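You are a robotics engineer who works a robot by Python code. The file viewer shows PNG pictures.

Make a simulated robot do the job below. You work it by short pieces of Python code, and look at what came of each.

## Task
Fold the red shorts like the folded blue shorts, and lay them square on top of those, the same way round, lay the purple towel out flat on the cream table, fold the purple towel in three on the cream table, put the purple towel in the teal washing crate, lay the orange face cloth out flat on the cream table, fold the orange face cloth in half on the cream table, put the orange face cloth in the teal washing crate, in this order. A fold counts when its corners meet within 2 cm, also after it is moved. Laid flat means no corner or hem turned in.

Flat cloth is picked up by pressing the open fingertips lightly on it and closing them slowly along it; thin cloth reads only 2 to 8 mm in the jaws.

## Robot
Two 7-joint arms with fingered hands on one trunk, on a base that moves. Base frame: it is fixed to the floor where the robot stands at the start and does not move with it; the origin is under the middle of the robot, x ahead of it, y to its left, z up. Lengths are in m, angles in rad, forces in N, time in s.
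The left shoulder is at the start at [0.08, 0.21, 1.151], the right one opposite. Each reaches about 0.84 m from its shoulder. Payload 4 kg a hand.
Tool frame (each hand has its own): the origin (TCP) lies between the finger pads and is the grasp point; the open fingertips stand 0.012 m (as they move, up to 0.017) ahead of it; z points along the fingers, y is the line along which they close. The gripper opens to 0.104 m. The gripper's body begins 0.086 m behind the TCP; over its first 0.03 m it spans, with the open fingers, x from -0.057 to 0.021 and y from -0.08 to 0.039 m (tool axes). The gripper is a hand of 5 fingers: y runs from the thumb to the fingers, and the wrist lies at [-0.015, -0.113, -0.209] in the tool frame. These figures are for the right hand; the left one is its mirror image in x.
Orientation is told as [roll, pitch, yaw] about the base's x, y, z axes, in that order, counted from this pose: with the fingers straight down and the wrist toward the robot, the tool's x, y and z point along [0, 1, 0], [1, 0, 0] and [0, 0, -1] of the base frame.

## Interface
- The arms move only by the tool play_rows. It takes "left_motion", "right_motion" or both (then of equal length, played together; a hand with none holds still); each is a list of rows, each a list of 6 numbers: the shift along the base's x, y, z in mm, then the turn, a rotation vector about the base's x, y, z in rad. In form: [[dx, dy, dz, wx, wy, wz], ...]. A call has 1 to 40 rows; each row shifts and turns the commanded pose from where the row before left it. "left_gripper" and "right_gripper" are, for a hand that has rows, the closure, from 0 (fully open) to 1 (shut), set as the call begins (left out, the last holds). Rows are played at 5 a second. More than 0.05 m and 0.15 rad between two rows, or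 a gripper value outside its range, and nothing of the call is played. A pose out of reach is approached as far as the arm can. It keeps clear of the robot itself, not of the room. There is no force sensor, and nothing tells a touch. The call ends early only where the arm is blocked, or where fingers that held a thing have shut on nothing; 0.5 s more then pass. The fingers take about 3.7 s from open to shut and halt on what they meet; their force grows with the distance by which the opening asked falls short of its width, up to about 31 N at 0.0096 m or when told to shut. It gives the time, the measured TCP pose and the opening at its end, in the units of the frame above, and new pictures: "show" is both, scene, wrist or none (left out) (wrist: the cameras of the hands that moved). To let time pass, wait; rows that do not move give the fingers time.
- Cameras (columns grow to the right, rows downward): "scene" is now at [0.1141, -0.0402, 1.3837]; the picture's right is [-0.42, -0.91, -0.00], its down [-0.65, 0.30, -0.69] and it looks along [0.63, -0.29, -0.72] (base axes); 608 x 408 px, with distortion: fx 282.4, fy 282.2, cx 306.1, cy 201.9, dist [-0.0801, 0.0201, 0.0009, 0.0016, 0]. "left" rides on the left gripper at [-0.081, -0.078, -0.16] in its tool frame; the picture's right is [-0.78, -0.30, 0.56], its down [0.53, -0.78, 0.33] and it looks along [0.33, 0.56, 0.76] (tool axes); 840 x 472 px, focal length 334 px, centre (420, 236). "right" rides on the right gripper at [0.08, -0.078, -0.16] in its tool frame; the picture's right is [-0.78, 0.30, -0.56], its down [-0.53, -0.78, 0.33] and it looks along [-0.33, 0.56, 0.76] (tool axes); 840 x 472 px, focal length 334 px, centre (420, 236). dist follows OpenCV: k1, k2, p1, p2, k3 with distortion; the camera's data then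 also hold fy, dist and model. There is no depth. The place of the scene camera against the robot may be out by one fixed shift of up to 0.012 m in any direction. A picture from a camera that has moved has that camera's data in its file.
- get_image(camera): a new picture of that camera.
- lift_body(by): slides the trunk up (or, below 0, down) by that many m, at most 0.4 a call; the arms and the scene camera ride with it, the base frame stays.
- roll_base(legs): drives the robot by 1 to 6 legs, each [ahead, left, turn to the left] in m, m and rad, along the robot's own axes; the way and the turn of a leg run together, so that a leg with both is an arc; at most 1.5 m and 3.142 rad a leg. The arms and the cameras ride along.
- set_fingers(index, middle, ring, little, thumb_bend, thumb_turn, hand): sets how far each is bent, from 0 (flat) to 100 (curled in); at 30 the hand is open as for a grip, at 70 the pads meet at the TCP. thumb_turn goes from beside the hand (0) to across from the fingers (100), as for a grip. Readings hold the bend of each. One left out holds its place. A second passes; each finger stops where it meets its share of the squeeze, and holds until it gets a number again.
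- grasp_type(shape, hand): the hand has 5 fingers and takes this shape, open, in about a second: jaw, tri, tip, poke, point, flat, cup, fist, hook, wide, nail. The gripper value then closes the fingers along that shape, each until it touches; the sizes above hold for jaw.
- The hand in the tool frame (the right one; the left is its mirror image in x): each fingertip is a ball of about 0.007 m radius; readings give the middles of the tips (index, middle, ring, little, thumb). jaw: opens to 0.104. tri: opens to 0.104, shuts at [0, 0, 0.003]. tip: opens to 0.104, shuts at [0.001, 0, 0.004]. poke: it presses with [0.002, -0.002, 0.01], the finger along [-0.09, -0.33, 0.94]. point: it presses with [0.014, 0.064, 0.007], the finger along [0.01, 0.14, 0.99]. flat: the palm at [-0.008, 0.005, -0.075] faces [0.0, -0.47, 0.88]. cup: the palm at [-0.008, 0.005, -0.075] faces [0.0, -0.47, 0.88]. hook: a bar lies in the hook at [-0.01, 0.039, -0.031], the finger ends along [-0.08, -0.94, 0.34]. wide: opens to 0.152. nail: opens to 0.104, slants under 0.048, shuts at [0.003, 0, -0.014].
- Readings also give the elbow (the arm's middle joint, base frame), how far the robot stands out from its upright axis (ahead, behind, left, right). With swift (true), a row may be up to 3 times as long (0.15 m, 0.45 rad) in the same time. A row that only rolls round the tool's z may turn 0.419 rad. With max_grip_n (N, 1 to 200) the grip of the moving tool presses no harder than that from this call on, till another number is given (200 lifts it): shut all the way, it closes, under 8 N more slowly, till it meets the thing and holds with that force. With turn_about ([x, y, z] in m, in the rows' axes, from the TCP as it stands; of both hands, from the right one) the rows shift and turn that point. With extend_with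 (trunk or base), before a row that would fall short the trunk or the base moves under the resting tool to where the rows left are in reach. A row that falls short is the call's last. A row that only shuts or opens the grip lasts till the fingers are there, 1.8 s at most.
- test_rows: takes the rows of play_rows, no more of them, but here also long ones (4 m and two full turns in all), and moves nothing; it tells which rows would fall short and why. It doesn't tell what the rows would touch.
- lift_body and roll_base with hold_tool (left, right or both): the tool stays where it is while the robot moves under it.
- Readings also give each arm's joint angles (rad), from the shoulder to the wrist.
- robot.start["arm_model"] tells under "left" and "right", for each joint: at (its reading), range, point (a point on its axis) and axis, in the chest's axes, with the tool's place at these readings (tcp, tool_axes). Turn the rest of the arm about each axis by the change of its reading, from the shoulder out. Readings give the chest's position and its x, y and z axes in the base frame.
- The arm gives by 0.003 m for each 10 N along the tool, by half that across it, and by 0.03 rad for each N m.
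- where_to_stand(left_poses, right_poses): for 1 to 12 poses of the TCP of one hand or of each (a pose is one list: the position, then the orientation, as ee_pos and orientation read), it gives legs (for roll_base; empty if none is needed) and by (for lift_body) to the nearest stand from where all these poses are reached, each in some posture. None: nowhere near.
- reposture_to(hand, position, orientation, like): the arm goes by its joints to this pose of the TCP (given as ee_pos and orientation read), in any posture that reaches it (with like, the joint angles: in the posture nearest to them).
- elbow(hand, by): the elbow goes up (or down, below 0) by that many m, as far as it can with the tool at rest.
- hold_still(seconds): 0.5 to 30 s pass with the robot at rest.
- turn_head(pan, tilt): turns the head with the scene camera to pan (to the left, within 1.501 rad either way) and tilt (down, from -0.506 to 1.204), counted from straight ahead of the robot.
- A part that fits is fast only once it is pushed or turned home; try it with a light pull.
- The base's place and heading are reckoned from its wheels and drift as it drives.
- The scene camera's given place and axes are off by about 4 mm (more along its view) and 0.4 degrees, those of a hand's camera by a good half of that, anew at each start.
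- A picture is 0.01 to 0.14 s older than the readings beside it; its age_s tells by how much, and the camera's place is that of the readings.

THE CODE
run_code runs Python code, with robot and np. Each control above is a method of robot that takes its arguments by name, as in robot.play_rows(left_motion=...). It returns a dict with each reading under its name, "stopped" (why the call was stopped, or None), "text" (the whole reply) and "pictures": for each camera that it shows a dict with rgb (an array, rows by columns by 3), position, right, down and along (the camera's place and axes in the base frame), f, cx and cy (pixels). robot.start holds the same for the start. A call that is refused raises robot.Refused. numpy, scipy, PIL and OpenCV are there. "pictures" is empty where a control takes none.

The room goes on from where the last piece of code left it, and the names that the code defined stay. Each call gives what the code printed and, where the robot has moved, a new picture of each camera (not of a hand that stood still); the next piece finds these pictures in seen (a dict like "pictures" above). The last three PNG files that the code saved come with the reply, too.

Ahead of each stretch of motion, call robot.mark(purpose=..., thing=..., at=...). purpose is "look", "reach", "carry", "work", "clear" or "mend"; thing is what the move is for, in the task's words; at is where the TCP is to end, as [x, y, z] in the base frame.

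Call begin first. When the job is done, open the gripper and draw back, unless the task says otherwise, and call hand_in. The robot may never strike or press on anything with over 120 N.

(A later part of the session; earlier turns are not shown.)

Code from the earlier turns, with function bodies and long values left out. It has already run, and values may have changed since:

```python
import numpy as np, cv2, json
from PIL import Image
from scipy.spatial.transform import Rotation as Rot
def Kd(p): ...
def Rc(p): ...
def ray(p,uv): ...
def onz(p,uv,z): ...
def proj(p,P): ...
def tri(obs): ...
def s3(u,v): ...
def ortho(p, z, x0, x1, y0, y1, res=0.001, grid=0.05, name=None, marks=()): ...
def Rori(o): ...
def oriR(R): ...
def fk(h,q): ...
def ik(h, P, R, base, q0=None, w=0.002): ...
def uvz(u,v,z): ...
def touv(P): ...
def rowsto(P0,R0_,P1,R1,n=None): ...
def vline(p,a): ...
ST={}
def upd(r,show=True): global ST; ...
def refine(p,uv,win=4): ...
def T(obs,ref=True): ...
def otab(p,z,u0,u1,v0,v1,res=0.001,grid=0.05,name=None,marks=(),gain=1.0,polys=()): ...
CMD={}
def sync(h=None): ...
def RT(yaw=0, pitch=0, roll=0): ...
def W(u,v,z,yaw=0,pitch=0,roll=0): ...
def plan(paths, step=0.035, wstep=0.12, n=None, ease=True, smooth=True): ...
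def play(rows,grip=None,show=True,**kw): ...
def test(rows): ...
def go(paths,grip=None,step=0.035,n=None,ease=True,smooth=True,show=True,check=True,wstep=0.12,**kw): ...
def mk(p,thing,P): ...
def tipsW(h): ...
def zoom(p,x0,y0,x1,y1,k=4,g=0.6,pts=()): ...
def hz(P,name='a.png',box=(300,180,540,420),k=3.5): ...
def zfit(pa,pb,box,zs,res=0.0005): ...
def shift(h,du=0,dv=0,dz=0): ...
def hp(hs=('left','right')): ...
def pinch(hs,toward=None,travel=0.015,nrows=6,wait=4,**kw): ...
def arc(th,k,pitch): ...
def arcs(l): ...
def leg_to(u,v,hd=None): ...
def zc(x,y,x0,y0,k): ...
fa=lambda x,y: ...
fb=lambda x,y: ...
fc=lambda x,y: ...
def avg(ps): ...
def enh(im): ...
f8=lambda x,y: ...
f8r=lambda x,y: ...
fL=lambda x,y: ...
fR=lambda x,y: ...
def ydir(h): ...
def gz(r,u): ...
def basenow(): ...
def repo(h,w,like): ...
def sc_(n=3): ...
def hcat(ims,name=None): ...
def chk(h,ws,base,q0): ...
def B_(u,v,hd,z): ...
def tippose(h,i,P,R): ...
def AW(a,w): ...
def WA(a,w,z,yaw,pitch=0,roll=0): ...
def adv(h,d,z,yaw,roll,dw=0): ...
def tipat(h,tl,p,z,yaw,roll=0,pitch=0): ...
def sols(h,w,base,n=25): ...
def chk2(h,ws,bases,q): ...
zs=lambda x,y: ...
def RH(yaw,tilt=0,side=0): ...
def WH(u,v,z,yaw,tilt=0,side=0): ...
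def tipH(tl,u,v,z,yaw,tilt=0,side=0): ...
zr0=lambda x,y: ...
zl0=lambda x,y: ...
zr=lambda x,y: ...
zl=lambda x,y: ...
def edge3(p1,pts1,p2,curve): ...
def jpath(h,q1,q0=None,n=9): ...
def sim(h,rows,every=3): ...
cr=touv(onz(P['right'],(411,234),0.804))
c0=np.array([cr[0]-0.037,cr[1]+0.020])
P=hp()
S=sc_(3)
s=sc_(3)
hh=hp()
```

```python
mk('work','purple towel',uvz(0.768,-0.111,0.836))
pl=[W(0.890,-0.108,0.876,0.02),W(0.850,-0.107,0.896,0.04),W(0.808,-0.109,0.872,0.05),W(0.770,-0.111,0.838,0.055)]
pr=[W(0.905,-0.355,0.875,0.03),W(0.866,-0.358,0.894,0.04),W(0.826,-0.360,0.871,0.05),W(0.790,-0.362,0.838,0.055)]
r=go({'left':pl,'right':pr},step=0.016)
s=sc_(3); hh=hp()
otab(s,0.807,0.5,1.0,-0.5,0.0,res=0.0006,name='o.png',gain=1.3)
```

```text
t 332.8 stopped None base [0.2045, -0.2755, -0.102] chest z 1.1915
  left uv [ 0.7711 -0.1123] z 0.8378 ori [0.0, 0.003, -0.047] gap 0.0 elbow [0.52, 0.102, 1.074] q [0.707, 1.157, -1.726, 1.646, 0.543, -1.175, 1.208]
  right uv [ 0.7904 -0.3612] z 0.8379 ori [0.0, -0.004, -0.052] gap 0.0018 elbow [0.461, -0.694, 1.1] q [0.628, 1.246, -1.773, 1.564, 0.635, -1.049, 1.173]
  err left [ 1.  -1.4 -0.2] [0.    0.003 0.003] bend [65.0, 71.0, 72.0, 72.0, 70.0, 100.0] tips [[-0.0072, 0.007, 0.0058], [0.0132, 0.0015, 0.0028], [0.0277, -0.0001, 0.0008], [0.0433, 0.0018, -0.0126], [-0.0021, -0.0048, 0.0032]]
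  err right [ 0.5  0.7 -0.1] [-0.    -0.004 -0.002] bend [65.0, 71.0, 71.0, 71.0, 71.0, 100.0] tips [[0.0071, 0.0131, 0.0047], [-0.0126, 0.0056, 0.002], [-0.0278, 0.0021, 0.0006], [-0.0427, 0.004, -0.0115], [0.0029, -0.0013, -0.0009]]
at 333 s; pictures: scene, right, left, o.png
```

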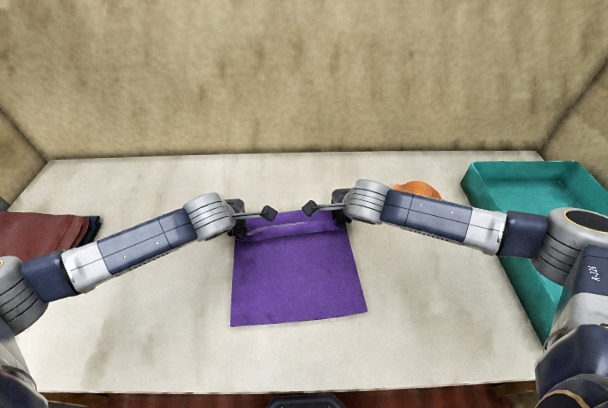

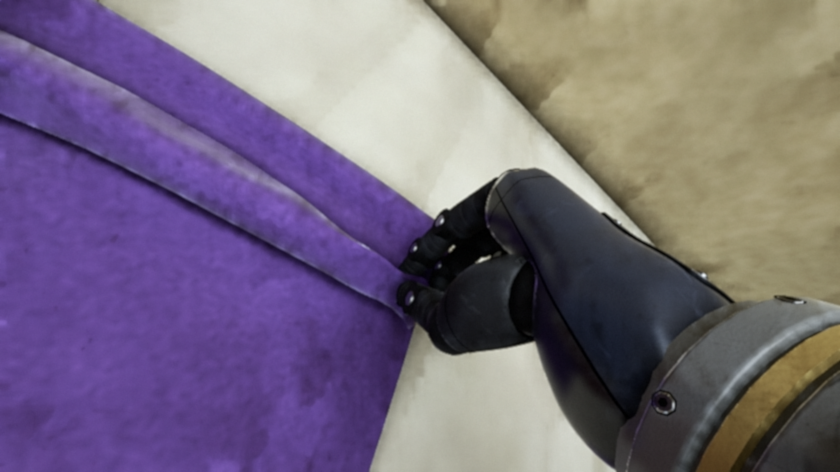

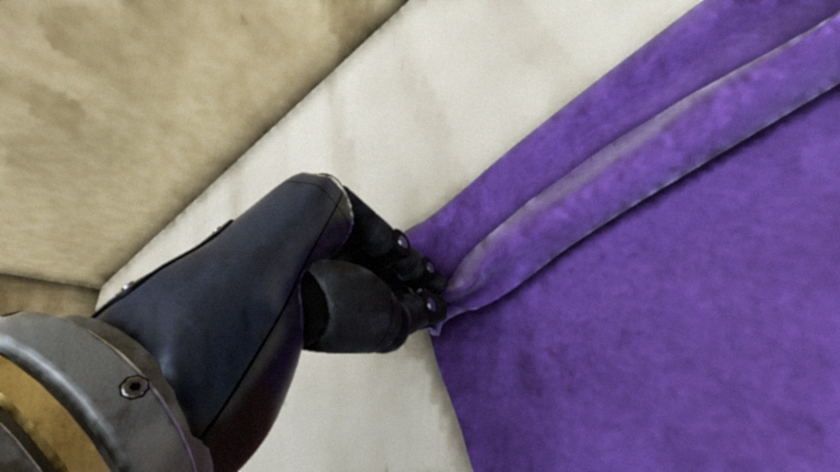

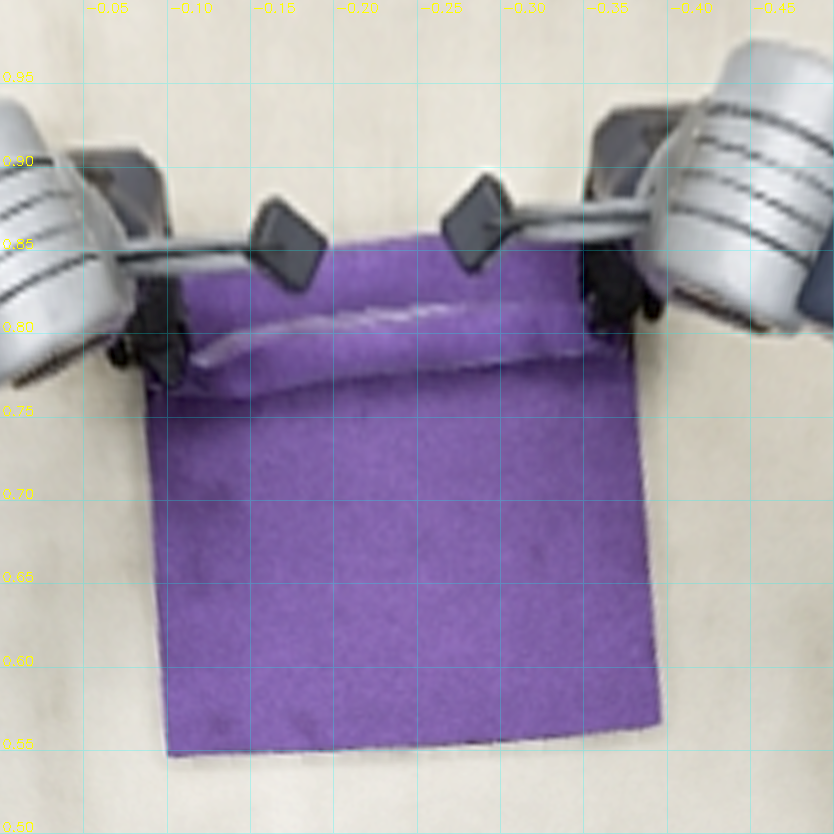

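```python
a=otab(hh['left'],0.812,0.66,0.92,-0.42,-0.05,res=0.0005,grid=0.02,gain=1.4)
b=otab(hh['right'],0.812,0.66,0.92,-0.42,-0.05,res=0.0005,grid=0.02,gain=1.4)
Image.fromarray(np.vstack([a,b])).save('o.png')
for h,pts in (('left',[(425,220),(500,163),(600,78),(700,2)]),('right',[(430,217),(330,145),(230,78),(120,5)])):
    for z in (0.808,0.815):
        print(h,z,[touv(onz(hh[h],p,z)).round(4).tolist() for p in pts])
print([touv(onz(s,p,0.804)) for p in [(230.3,326),(367.5,311.5)]])
```

```text
left 0.808 [[0.8406, -0.1148], [0.8475, -0.1818], [0.8612, -0.2588], [0.8669, -0.3194]]
left 0.815 [[0.8353, -0.1179], [0.842, -0.1824], [0.8552, -0.2565], [0.8607, -0.3149]]
right 0.808 [[0.8724, -0.363], [0.8674, -0.2727], [0.8602, -0.2033], [0.8536, -0.143]]
right 0.815 [[0.8663, -0.3602], [0.8615, -0.2731], [0.8546, -0.2064], [0.8482, -0.1483]]
[array([ 0.5478, -0.1008]), array([ 0.5658, -0.3975])]
at 333 s; pictures: o.png
```

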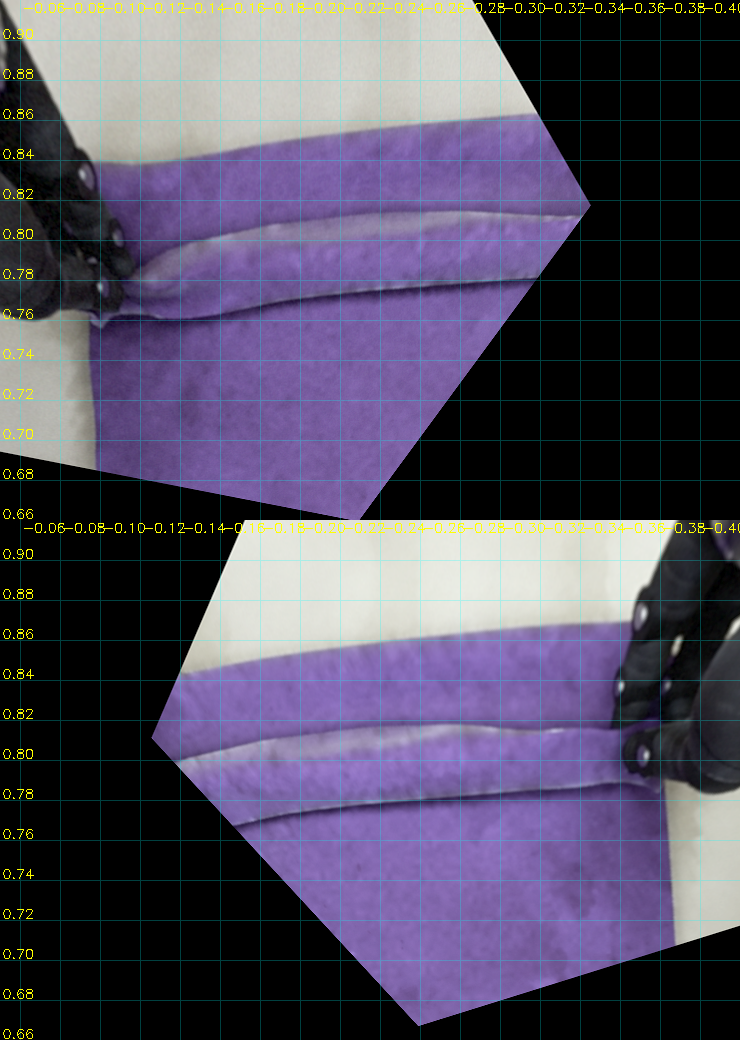

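```python
mk('work','purple towel',uvz(0.785,-0.109,0.828))
r=go({'left':[W(0.786,-0.108,0.830,0.055)],'right':[W(0.788,-0.365,0.830,0.055)]},n=4,show=False)
s=sc_(2); hh=hp()
a=otab(hh['left'],0.812,0.66,0.92,-0.42,-0.05,res=0.0005,grid=0.02,gain=1.4)
b=otab(hh['right'],0.812,0.66,0.92,-0.42,-0.05,res=0.0005,grid=0.02,gain=1.4)
Image.fromarray(np.vstack([a,b])).save('o.png')
```

```text
at 335 s; pictures: scene, right, left, o.png
```

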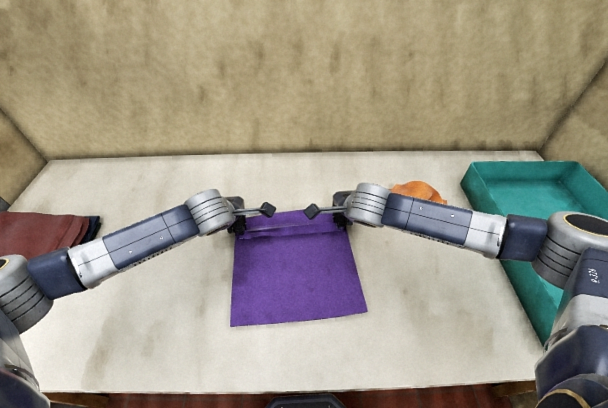

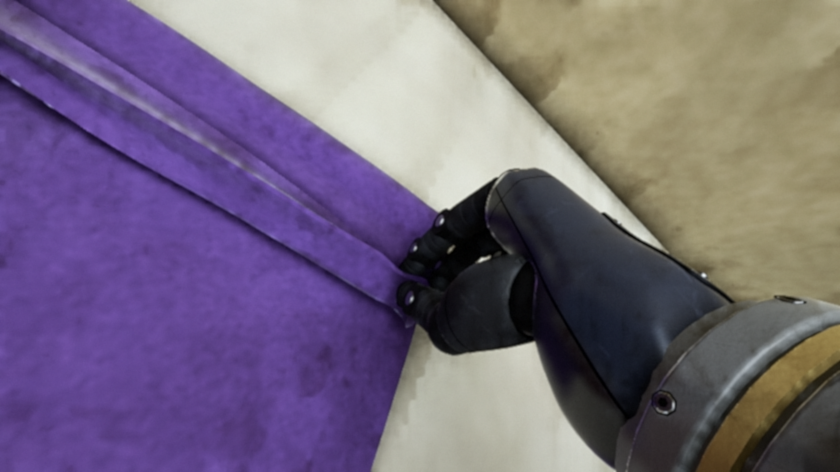

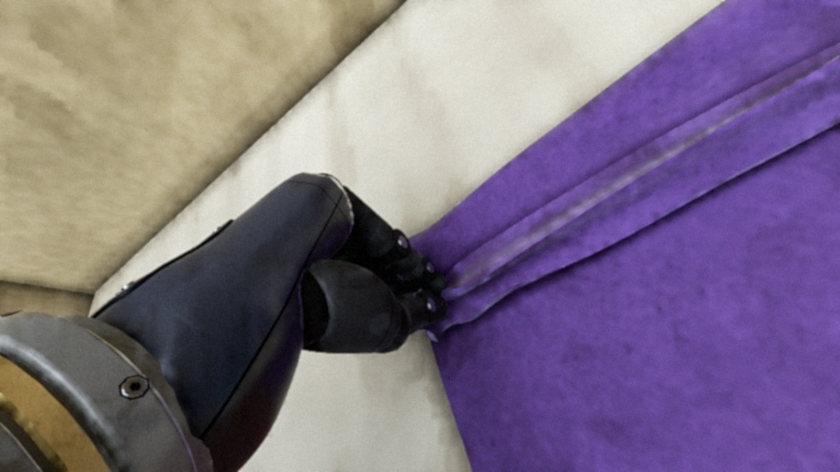

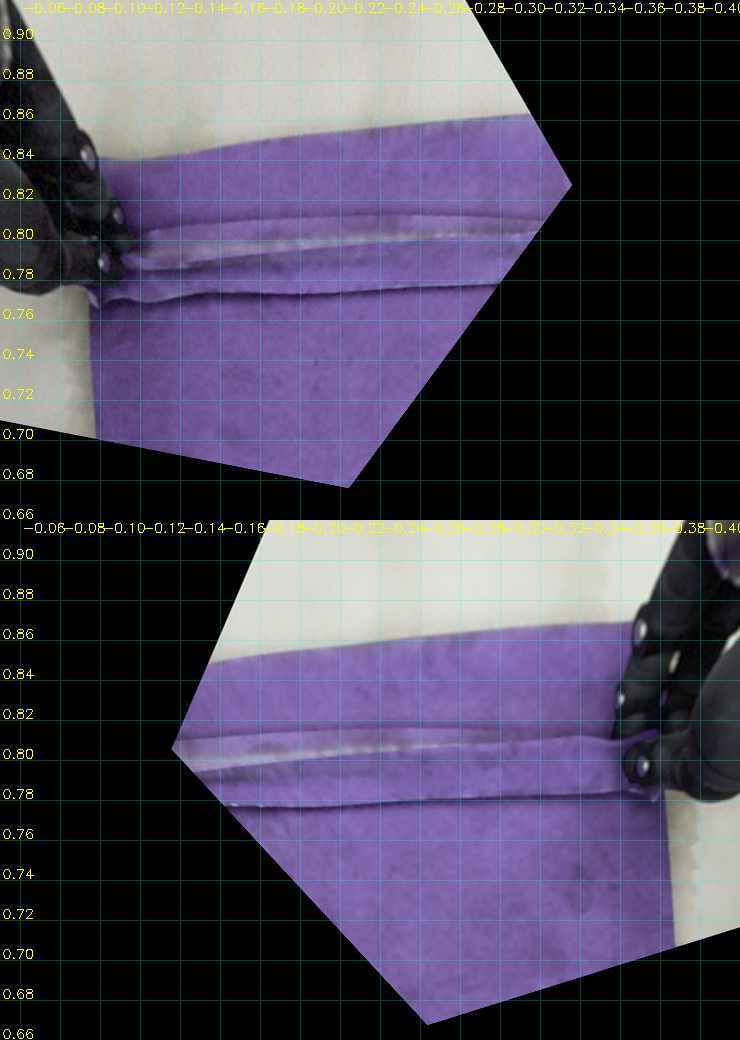

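```python
mk('work','purple towel',uvz(0.762,-0.109,0.829))
e=uvz(np.cos(0.055),np.sin(0.055),0)
st=[0,0,1,2.5,3.5,4,4,4,4,3]
rows={h:[list(np.r_[-e*a,0,0,0]) for a in st] for h in('left','right')}
r=play(rows,{'left':0.5,'right':0.5})
s=sc_(2); hh=hp()
otab(s,0.807,0.5,1.0,-0.5,0.0,res=0.0006,name='o.png',gain=1.3)
for h in('left','right'): print(h,[ (touv(t).round(3).tolist(),round(t[2],4)) for t in tipsW(h)])
```

```text
t 337.6 stopped None base [0.2045, -0.2756, -0.102] chest z 1.191
  left uv [ 0.7611 -0.1096] z 0.8302 ori [0.0, 0.003, -0.045] gap 0.0522 elbow [0.514, 0.107, 1.069] q [0.735, 1.14, -1.754, 1.674, 0.515, -1.173, 1.225]
  right uv [ 0.7628 -0.3666] z 0.8298 ori [0.0, -0.002, -0.052] gap 0.0511 elbow [0.445, -0.704, 1.089] q [0.696, 1.21, -1.812, 1.663, 0.564, -1.079, 1.215]
  err left [ 1.  -0.3  0.2] [0.    0.003 0.005] bend [50.0, 50.0, 50.0, 50.0, 50.0, 100.0] tips [[-0.0056, 0.0333, 0.004], [0.0114, 0.0338, 0.0038], [0.0286, 0.0336, -0.0005], [0.0436, 0.0353, -0.0125], [-0.0001, -0.0333, 0.0029]]
  err right [ 0.8 -0.2 -0.2] [-0.    -0.002 -0.002] bend [50.0, 50.0, 50.0, 50.0, 50.0, 100.0] tips [[0.0072, 0.033, 0.0037], [-0.0115, 0.0327, 0.0045], [-0.027, 0.0326, -0.0002], [-0.043, 0.0359, -0.0122], [-0.0016, -0.0332, 0.0021]]
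left [([0.795, -0.113], np.float64(0.8261)), ([0.794, -0.096], np.float64(0.8263)), ([0.793, -0.079], np.float64(0.8306)), ([0.794, -0.064], np.float64(0.8426)), ([0.728, -0.112], np.float64(0.8274))]
right [([0.795, -0.358], np.float64(0.8262)), ([0.796, -0.376], np.float64(0.8254)), ([0.797, -0.392], np.float64(0.8301)), ([0.801, -0.408], np.float64(0.8421)), ([0.73, -0.37], np.float64(0.8276))]
at 338 s; pictures: scene, right, left, o.png
```

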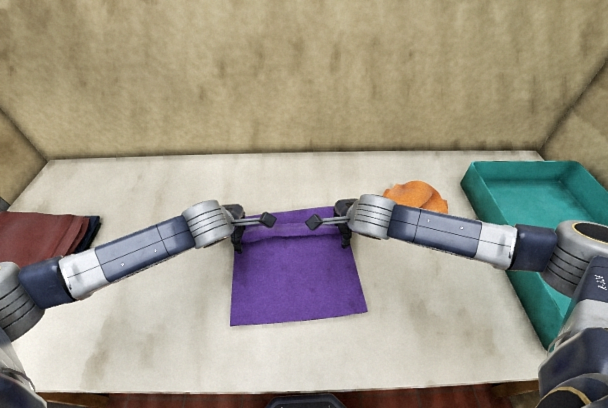

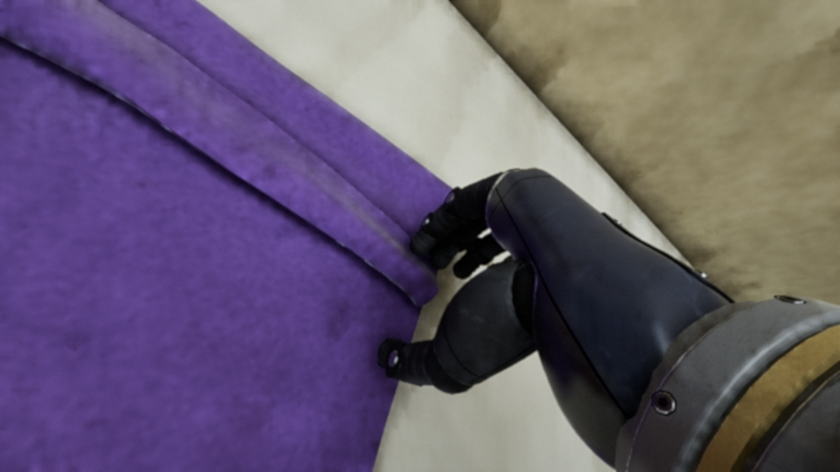

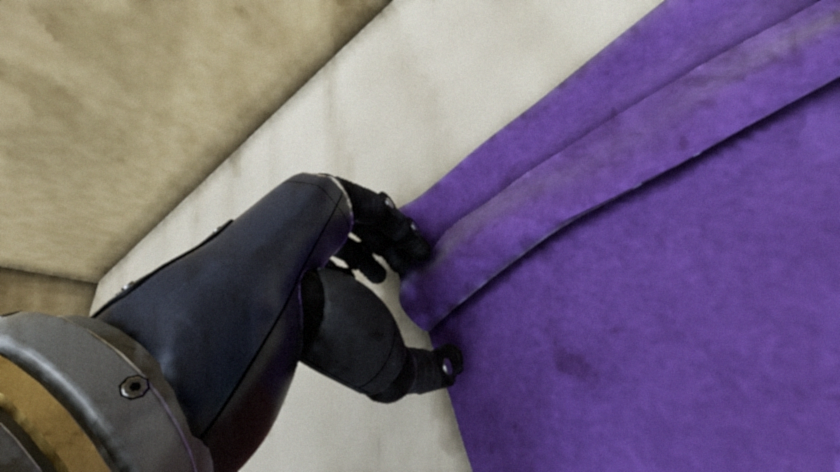

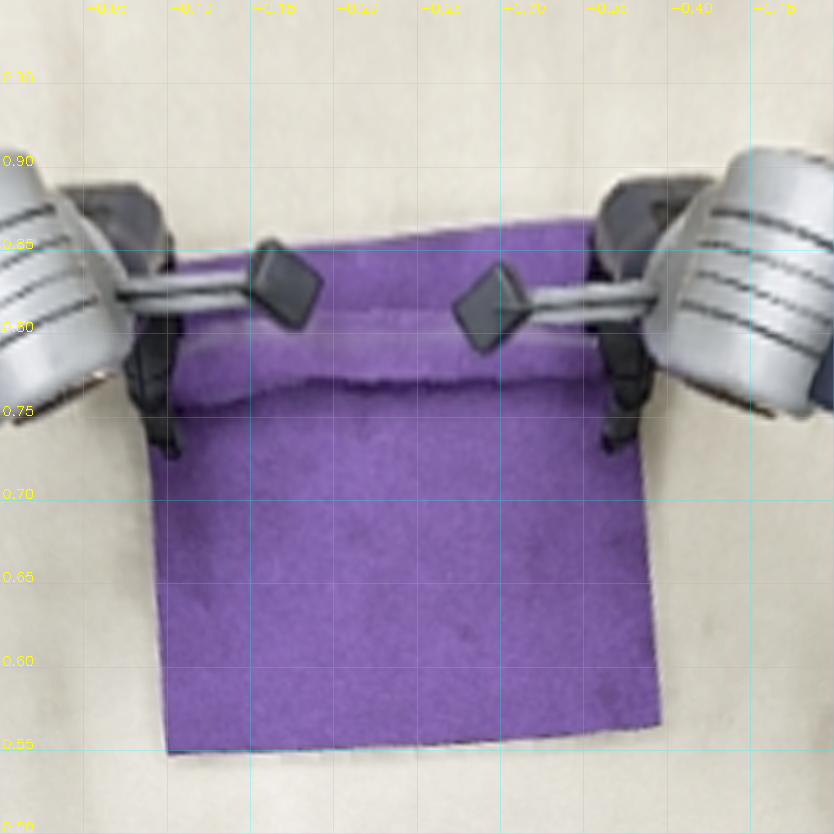

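```python
mk('work','purple towel',uvz(0.672,-0.116,0.826))
pl=[W(0.752,-0.111,0.8245,0.055),W(0.715,-0.114,0.8245,0.055,-0.04),W(0.672,-0.117,0.826,0.055,-0.08)]
pr=[W(0.754,-0.366,0.8245,0.055),W(0.722,-0.367,0.8245,0.055,-0.04),W(0.685,-0.368,0.826,0.055,-0.08)]
print(RT(0,-0.08)[:,2],RT(0,0.08)[:,2])
rows=plan({'left':pl,'right':pr},step=0.012)
print(test(rows))
```

```text
[-0.07947457  0.00837563 -0.99680171] [ 0.07947457 -0.00837563 -0.99680171]
every row is in reach
at 338 s; pictures: scene
```

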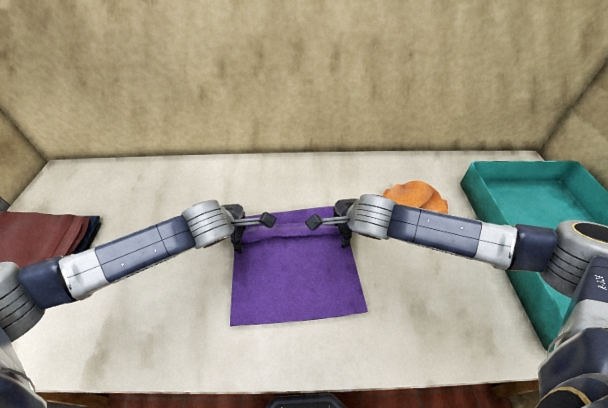

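```python
r=go({'left':pl[:2],'right':pr[:2]},step=0.010,show=False)
s=sc_(2); hh=hp()
otab(s,0.807,0.5,1.0,-0.5,0.0,res=0.0006,name='o.png',gain=1.3)
for h in('left','right'): print(h,[ (touv(t).round(3).tolist(),round(t[2],4)) for t in tipsW(h)])
```

```text
left [([0.75, -0.118], np.float64(0.8191)), ([0.749, -0.101], np.float64(0.8194)), ([0.748, -0.084], np.float64(0.8238)), ([0.749, -0.069], np.float64(0.8358)), ([0.683, -0.117], np.float64(0.8227))]
right [([0.755, -0.361], np.float64(0.8194)), ([0.756, -0.378], np.float64(0.8187)), ([0.757, -0.393], np.float64(0.8233)), ([0.762, -0.409], np.float64(0.8351)), ([0.69, -0.371], np.float64(0.8233))]
at 340 s; pictures: scene, right, left, o.png
```

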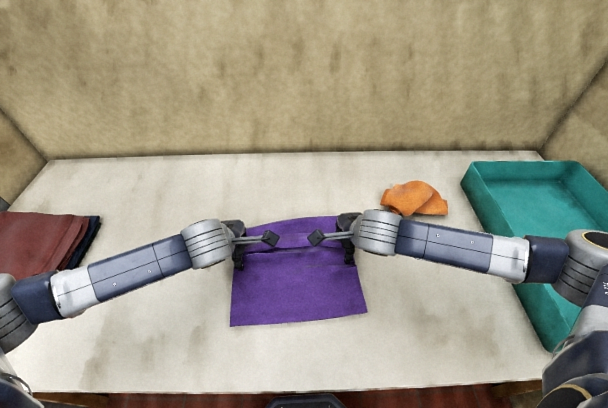

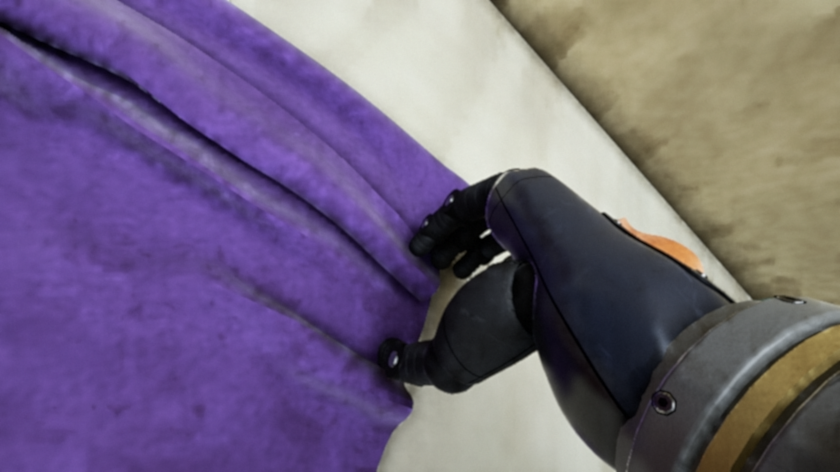

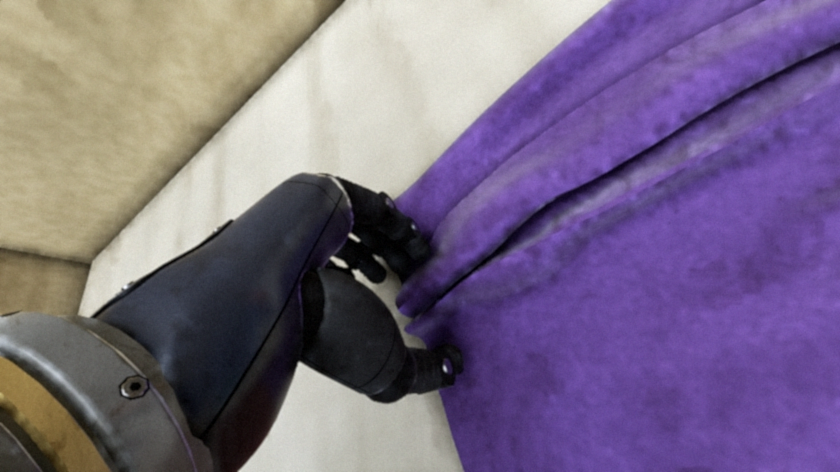

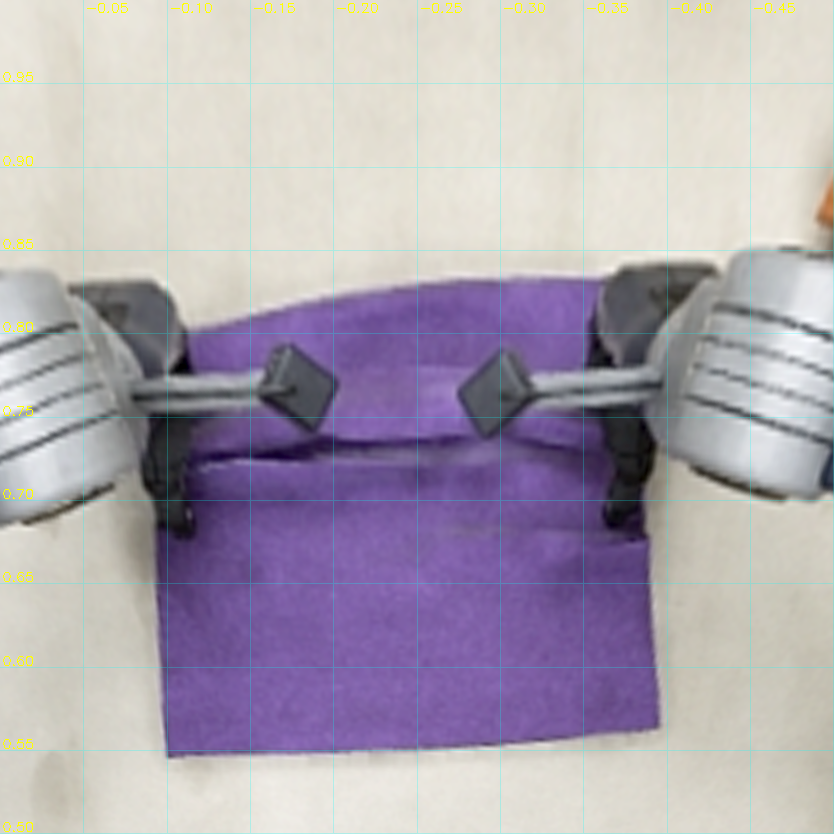

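```python
a=otab(hh['left'],0.813,0.62,0.86,-0.42,-0.05,res=0.0005,grid=0.02,gain=1.5)
b=otab(hh['right'],0.813,0.62,0.86,-0.42,-0.05,res=0.0005,grid=0.02,gain=1.5)
Image.fromarray(np.vstack([a,b])).save('o.png')
def zz(p,x0,y0,x1,y1,k,g=1.6):
    im=p['rgb'][y0:y1,x0:x1]; im=(255*(im/255.)**(1/g)).astype(np.uint8)
    return cv2.resize(im,None,fx=k,fy=k,interpolation=cv2.INTER_CUBIC)
Image.fromarray(np.hstack([zz(hh['left'],350,150,550,380,3),zz(hh['right'],290,150,490,380,3)])).save('z.png')
```

```text
at 340 s; pictures: o.png, z.png
```

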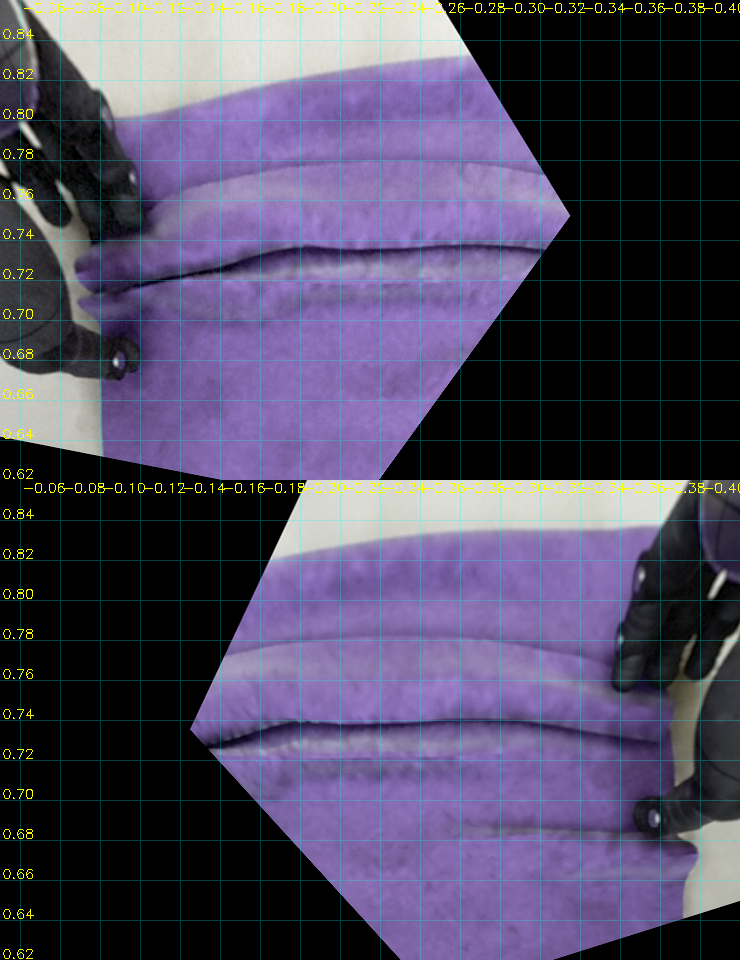

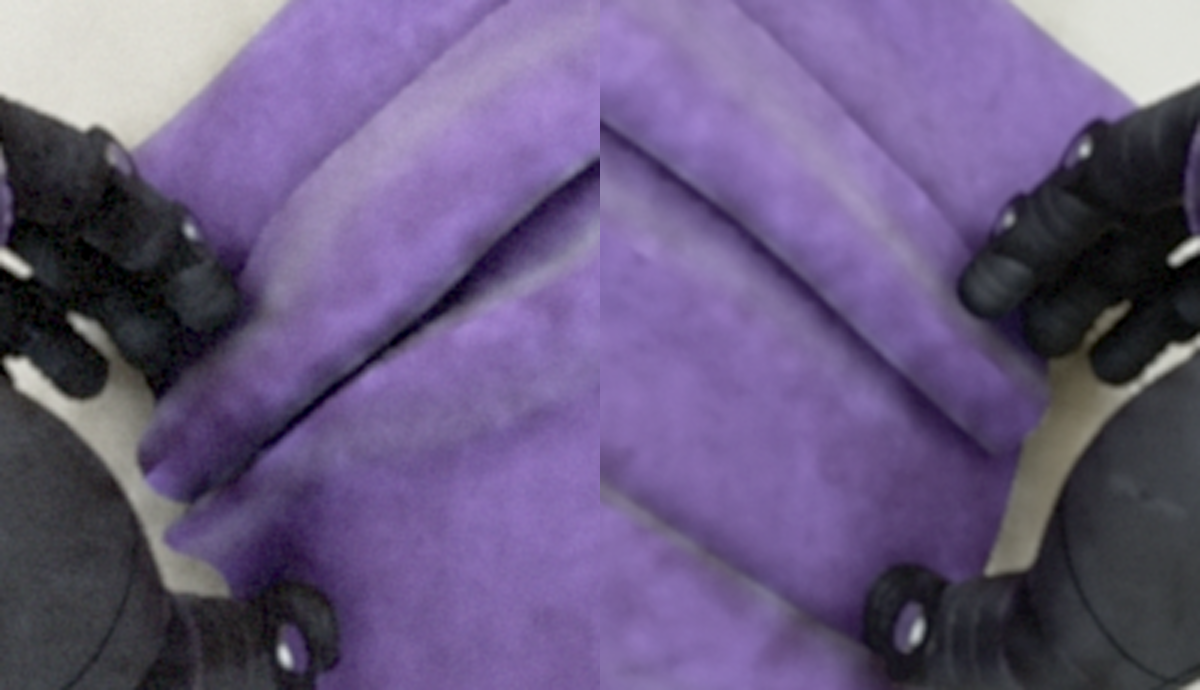

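```python
mk('mend','purple towel',uvz(0.772,-0.124,0.818))
pl=[W(0.720,-0.116,0.838,0.055,-0.05),W(0.750,-0.122,0.842,0.055,-0.08),W(0.772,-0.124,0.836,0.055,-0.10)]
pr=[W(0.727,-0.366,0.838,0.055,-0.05),W(0.762,-0.357,0.842,0.055,-0.08),W(0.790,-0.352,0.836,0.055,-0.10)]
r=go({'left':pl[:1],'right':pr[:1]},n=2,show=False)
r=go({'left':pl[1:],'right':pr[1:]},grip={'left':0.82,'right':0.82},n=7)
s=sc_(2); hh=hp()
for h in('left','right'): print(h,[ (touv(t).round(3).tolist(),round(t[2],4)) for t in tipsW(h)])
a=otab(hh['left'],0.813,0.62,0.86,-0.42,-0.05,res=0.0005,grid=0.02,gain=1.5)
b=otab(hh['right'],0.813,0.62,0.86,-0.42,-0.05,res=0.0005,grid=0.02,gain=1.5)
Image.fromarray(np.vstack([a,b])).save('o.png')
```

```text
t 342.9 stopped None base [0.2045, -0.2756, -0.102] chest z 1.1913
  left uv [ 0.7736 -0.125 ] z 0.8353 ori [0.005, 0.096, -0.049] gap 0.0175 elbow [0.534, 0.085, 1.077] q [0.625, 1.173, -1.67, 1.559, 0.67, -1.215, 1.14]
  right uv [ 0.7905 -0.3528] z 0.8356 ori [0.009, 0.099, -0.051] gap 0.0189 elbow [0.474, -0.683, 1.104] q [0.569, 1.265, -1.73, 1.48, 0.794, -1.079, 1.079]
  err left [ 1.4 -1.2 -0.7] [-0.001 -0.004  0.001] bend [63.0, 63.0, 63.0, 63.0, 63.0, 100.0] tips [[-0.0064, 0.0159, 0.0038], [0.0112, 0.0157, 0.0037], [0.0283, 0.0169, -0.0001], [0.0425, 0.0189, -0.0121], [-0.0002, -0.0177, 0.003]]
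  err right [ 0.4 -0.8 -0.4] [ 0.003 -0.001 -0.002] bend [63.0, 63.0, 62.0, 62.0, 62.0, 100.0] tips [[0.0061, 0.0155, 0.0032], [-0.011, 0.0152, 0.0045], [-0.0266, 0.0167, 0.0003], [-0.0427, 0.0191, -0.0117], [-0.0008, -0.0183, 0.0029]]
left [([0.789, -0.13], np.float64(0.83)), ([0.788, -0.113], np.float64(0.8302)), ([0.789, -0.096], np.float64(0.8339)), ([0.791, -0.082], np.float64(0.8457)), ([0.756, -0.126], np.float64(0.834))]
right [([0.805, -0.346], np.float64(0.8309)), ([0.806, -0.363], np.float64(0.8295)), ([0.808, -0.378], np.float64(0.8334)), ([0.813, -0.394], np.float64(0.845)), ([0.772, -0.355], np.float64(0.8345))]
at 343 s; pictures: scene, right, left, o.png
```

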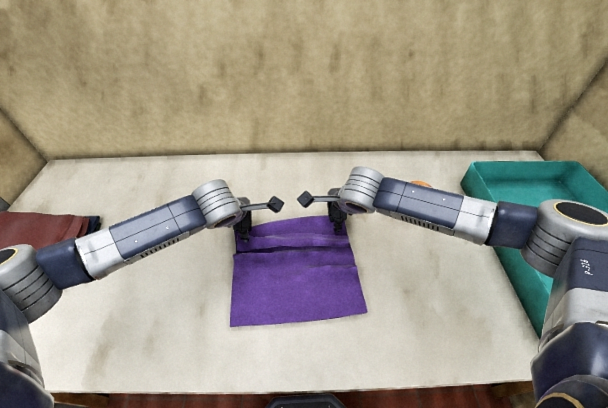

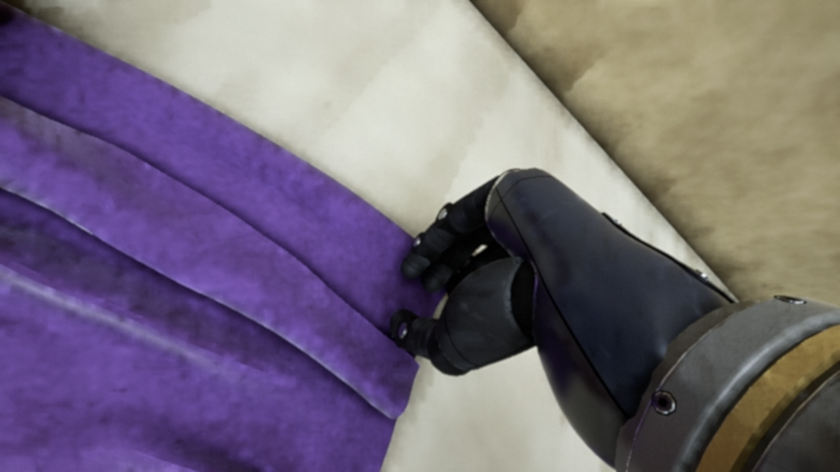

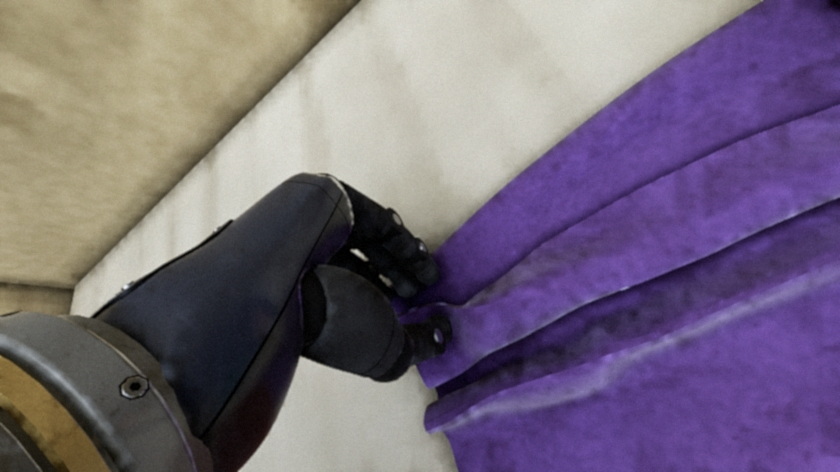

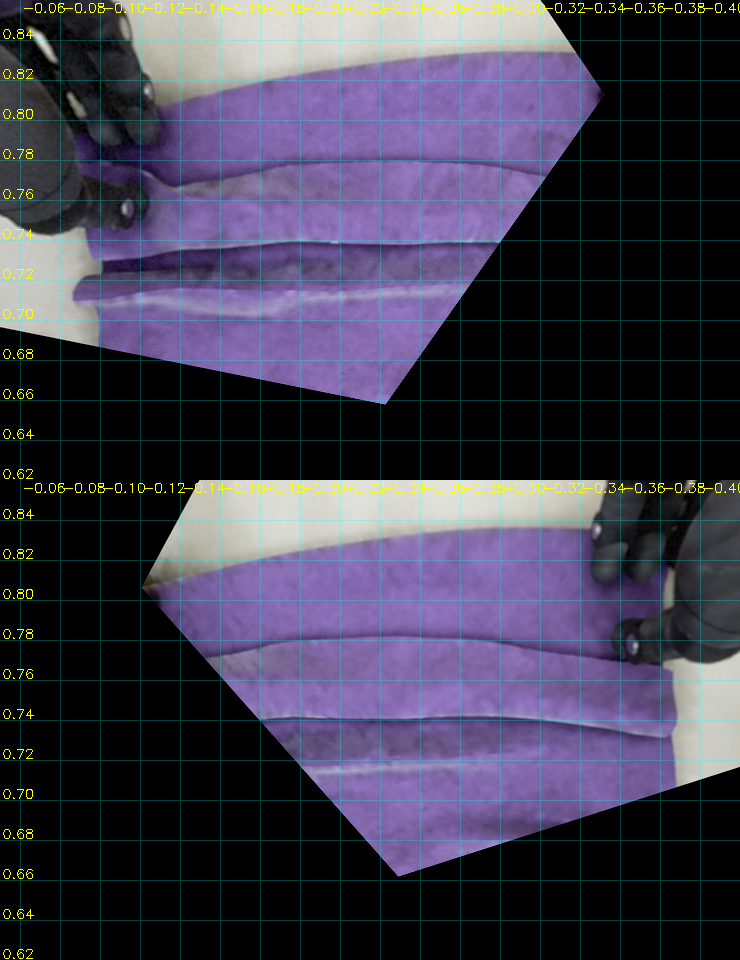

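```python
mk('mend','purple towel',uvz(0.775,-0.133,0.8175))
r=go({'left':[W(0.779,-0.134,0.827,0.055,-0.10),W(0.779,-0.134,0.8175,0.055,-0.10)],'right':[W(0.783,-0.358,0.827,0.055,-0.09),W(0.783,-0.358,0.8175,0.055,-0.09)]},grip={'left':0.87,'right':0.82},n=5,show=False)
for h in('left','right'): print(h,[ (touv(t).round(3).tolist(),round(t[2],4)) for t in tipsW(h)])
N=16
def spread(u0,v0,du,s0,th0):
    out=[]
    for i in range(1,N+1):
        s_=min(0.119,s0+0.104/3.7*0.2*i)
        th=-0.0028/s_
        out.append(W(u0+du*i/N,v0+du*i/N*0.055,0.8175,0.055,th))
    return out
def rows_from(h,poses):
    P,R=CMD[h];rr=[]
    for p,r_ in poses:
        rr.append(list(np.r_[(p-P)*1000,Rot.from_matrix(r_@R.T).as_rotvec()]));P,R=p,r_
    return rr
rows={'left':rows_from('left',spread(0.779,-0.134,-0.005,0.027,0)),'right':rows_from('right',spread(0.783,-0.358,-0.008,0.033,0))}
r=play(rows,{'left':0.0,'right':0.0})
s=sc_(2); hh=hp()
for h in('left','right'): print(h,[ (touv(t).round(3).tolist(),round(t[2],4)) for t in tipsW(h)])
a=otab(hh['left'],0.809,0.64,0.88,-0.42,-0.05,res=0.0005,grid=0.02,gain=1.5)
b=otab(hh['right'],0.809,0.64,0.88,-0.42,-0.05,res=0.0005,grid=0.02,gain=1.5)
Image.fromarray(np.vstack([a,b])).save('o.png')
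otab(s,0.807,0.5,1.0,-0.5,0.0,res=0.0006,name='o2.png',gain=1.3)
```

```text
left [([0.79, -0.14], np.float64(0.815)), ([0.791, -0.123], np.float64(0.8145)), ([0.787, -0.107], np.float64(0.8188)), ([0.79, -0.093], np.float64(0.8303)), ([0.772, -0.136], np.float64(0.8187))]
right [([0.799, -0.351], np.float64(0.8144)), ([0.8, -0.368], np.float64(0.813)), ([0.802, -0.384], np.float64(0.8169)), ([0.806, -0.4], np.float64(0.8285)), ([0.766, -0.36], np.float64(0.8171))]
t 348.0 stopped None base [0.2045, -0.2756, -0.102] chest z 1.1912
  left uv [ 0.7762 -0.1359] z 0.8181 ori [-0.002, 0.017, -0.049] gap 0.0934 elbow [0.53, 0.08, 1.063] q [0.618, 1.119, -1.719, 1.562, 0.518, -1.162, 1.23]
  right uv [ 0.7763 -0.3594] z 0.8183 ori [0.002, 0.019, -0.049] gap 0.0969 elbow [0.457, -0.693, 1.089] q [0.637, 1.208, -1.806, 1.569, 0.606, -1.042, 1.19]
  err left [ 2.  -1.8  0.6] [-0.004 -0.007  0.001] bend [37.0, 31.0, 30.0, 30.0, 35.0, 97.0] tips [[-0.0049, 0.0489, 0.0051], [0.0104, 0.0567, 0.003], [0.0277, 0.0593, 0.0003], [0.0428, 0.0569, -0.0189], [-0.0009, -0.0587, 0.0006]]
  err right [ 1.2 -1.1  0.8] [ 0.    -0.005  0.001] bend [30.0, 30.0, 30.0, 31.0, 35.0, 97.0] tips [[0.0065, 0.0585, 0.0036], [-0.0112, 0.0584, 0.0039], [-0.0272, 0.0596, 0.0001], [-0.0433, 0.0571, -0.0191], [0.0011, -0.0607, 0.0012]]
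left [([0.825, -0.138], np.float64(0.8122)), ([0.832, -0.122], np.float64(0.8141)), ([0.834, -0.105], np.float64(0.8167)), ([0.831, -0.09], np.float64(0.8359)), ([0.718, -0.14], np.float64(0.8185))]
right [([0.834, -0.35], np.float64(0.8136)), ([0.835, -0.367], np.float64(0.8133)), ([0.837, -0.383], np.float64(0.817)), ([0.836, -0.4], np.float64(0.8362)), ([0.716, -0.362], np.float64(0.8183))]
at 349 s; pictures: scene, right, left, o.png, o2.png
```

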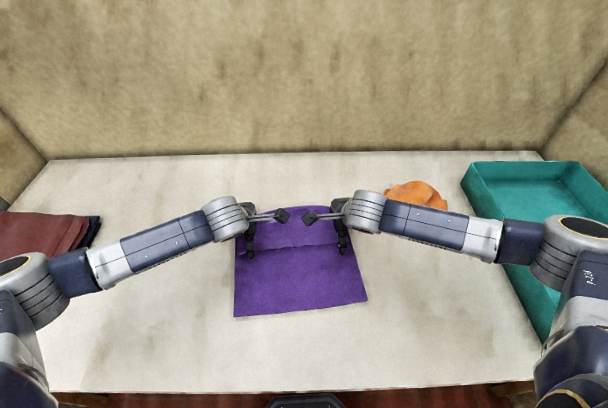

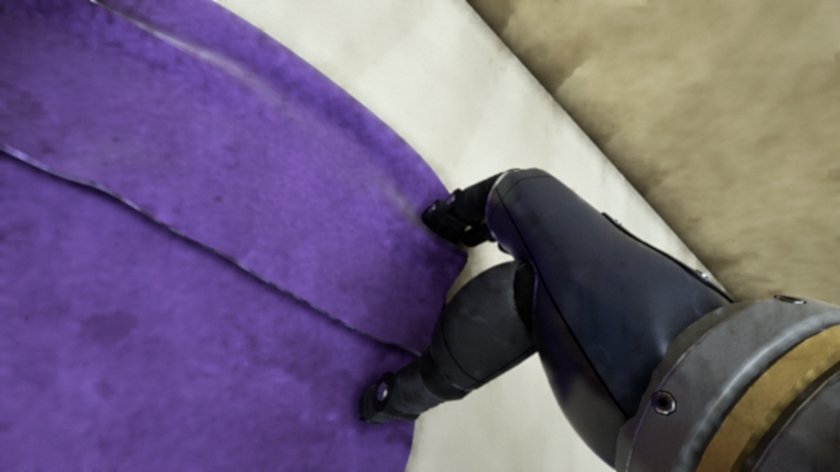

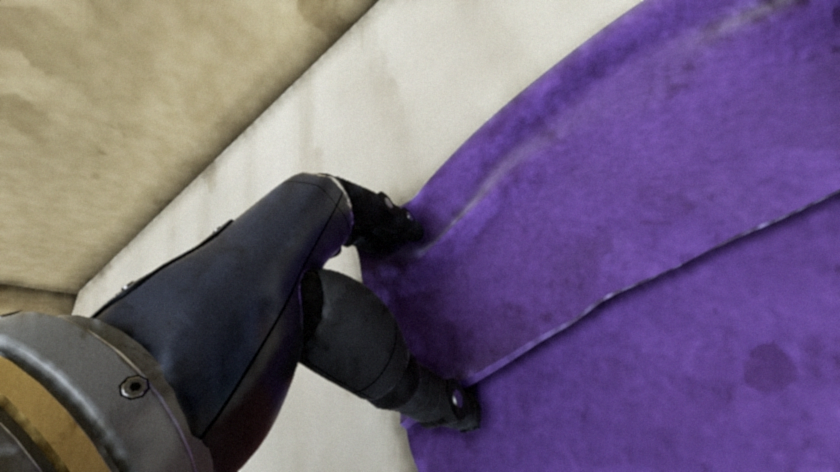

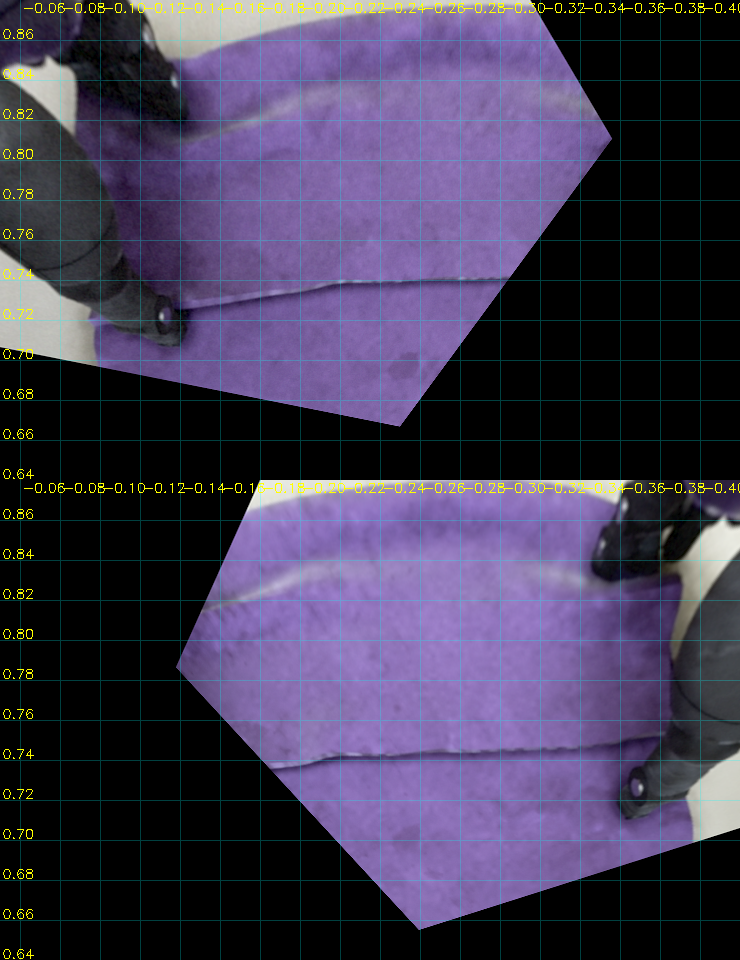

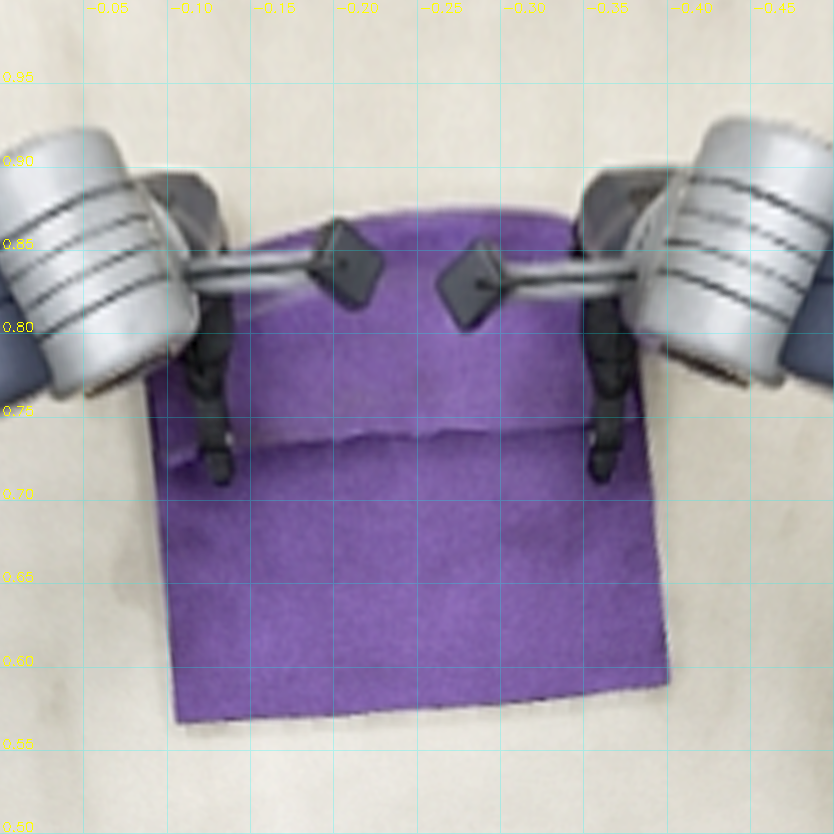

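```python
mk('reach','purple towel',uvz(0.61,-0.128,0.85))
r=go({'left':[W(0.774,-0.133,0.840,0.06),W(0.735,-0.125,0.862,0.07)],'right':[W(0.775,-0.360,0.840,0.06),W(0.745,-0.368,0.862,0.07)]},step=0.025,show=False)
r=robot.roll_base(legs=[leg_to(0.135,-0.2526,0.0)]);upd(r);sync()
s=sc_(3); hh=hp()
a=otab(hh['left'],0.809,0.54,0.90,-0.42,-0.05,res=0.0006,grid=0.02,gain=1.5)
b=otab(hh['right'],0.809,0.54,0.90,-0.42,-0.05,res=0.0006,grid=0.02,gain=1.5)
Image.fromarray(np.hstack([a,b])).save('o.png')
otab(s,0.807,0.5,1.0,-0.5,0.0,res=0.0006,name='o2.png',gain=1.3)
```

```text
t 352.1 stopped None base [0.1079, -0.2618, -0.104] chest z 1.1913
  left uv [ 0.6418 -0.1274] z 0.8611 ori [0.005, 0.004, -0.035] gap 0.0952 elbow [0.426, 0.113, 1.076] q [0.71, 1.168, -1.716, 1.796, 0.527, -1.318, 1.286]
  right uv [ 0.6507 -0.3703] z 0.8617 ori [0.0, -0.002, -0.04] gap 0.0934 elbow [0.343, -0.706, 1.105] q [0.737, 1.265, -1.78, 1.775, 0.618, -1.145, 1.206]
at 353 s; pictures: scene, right, left, o.png, o2.png
```

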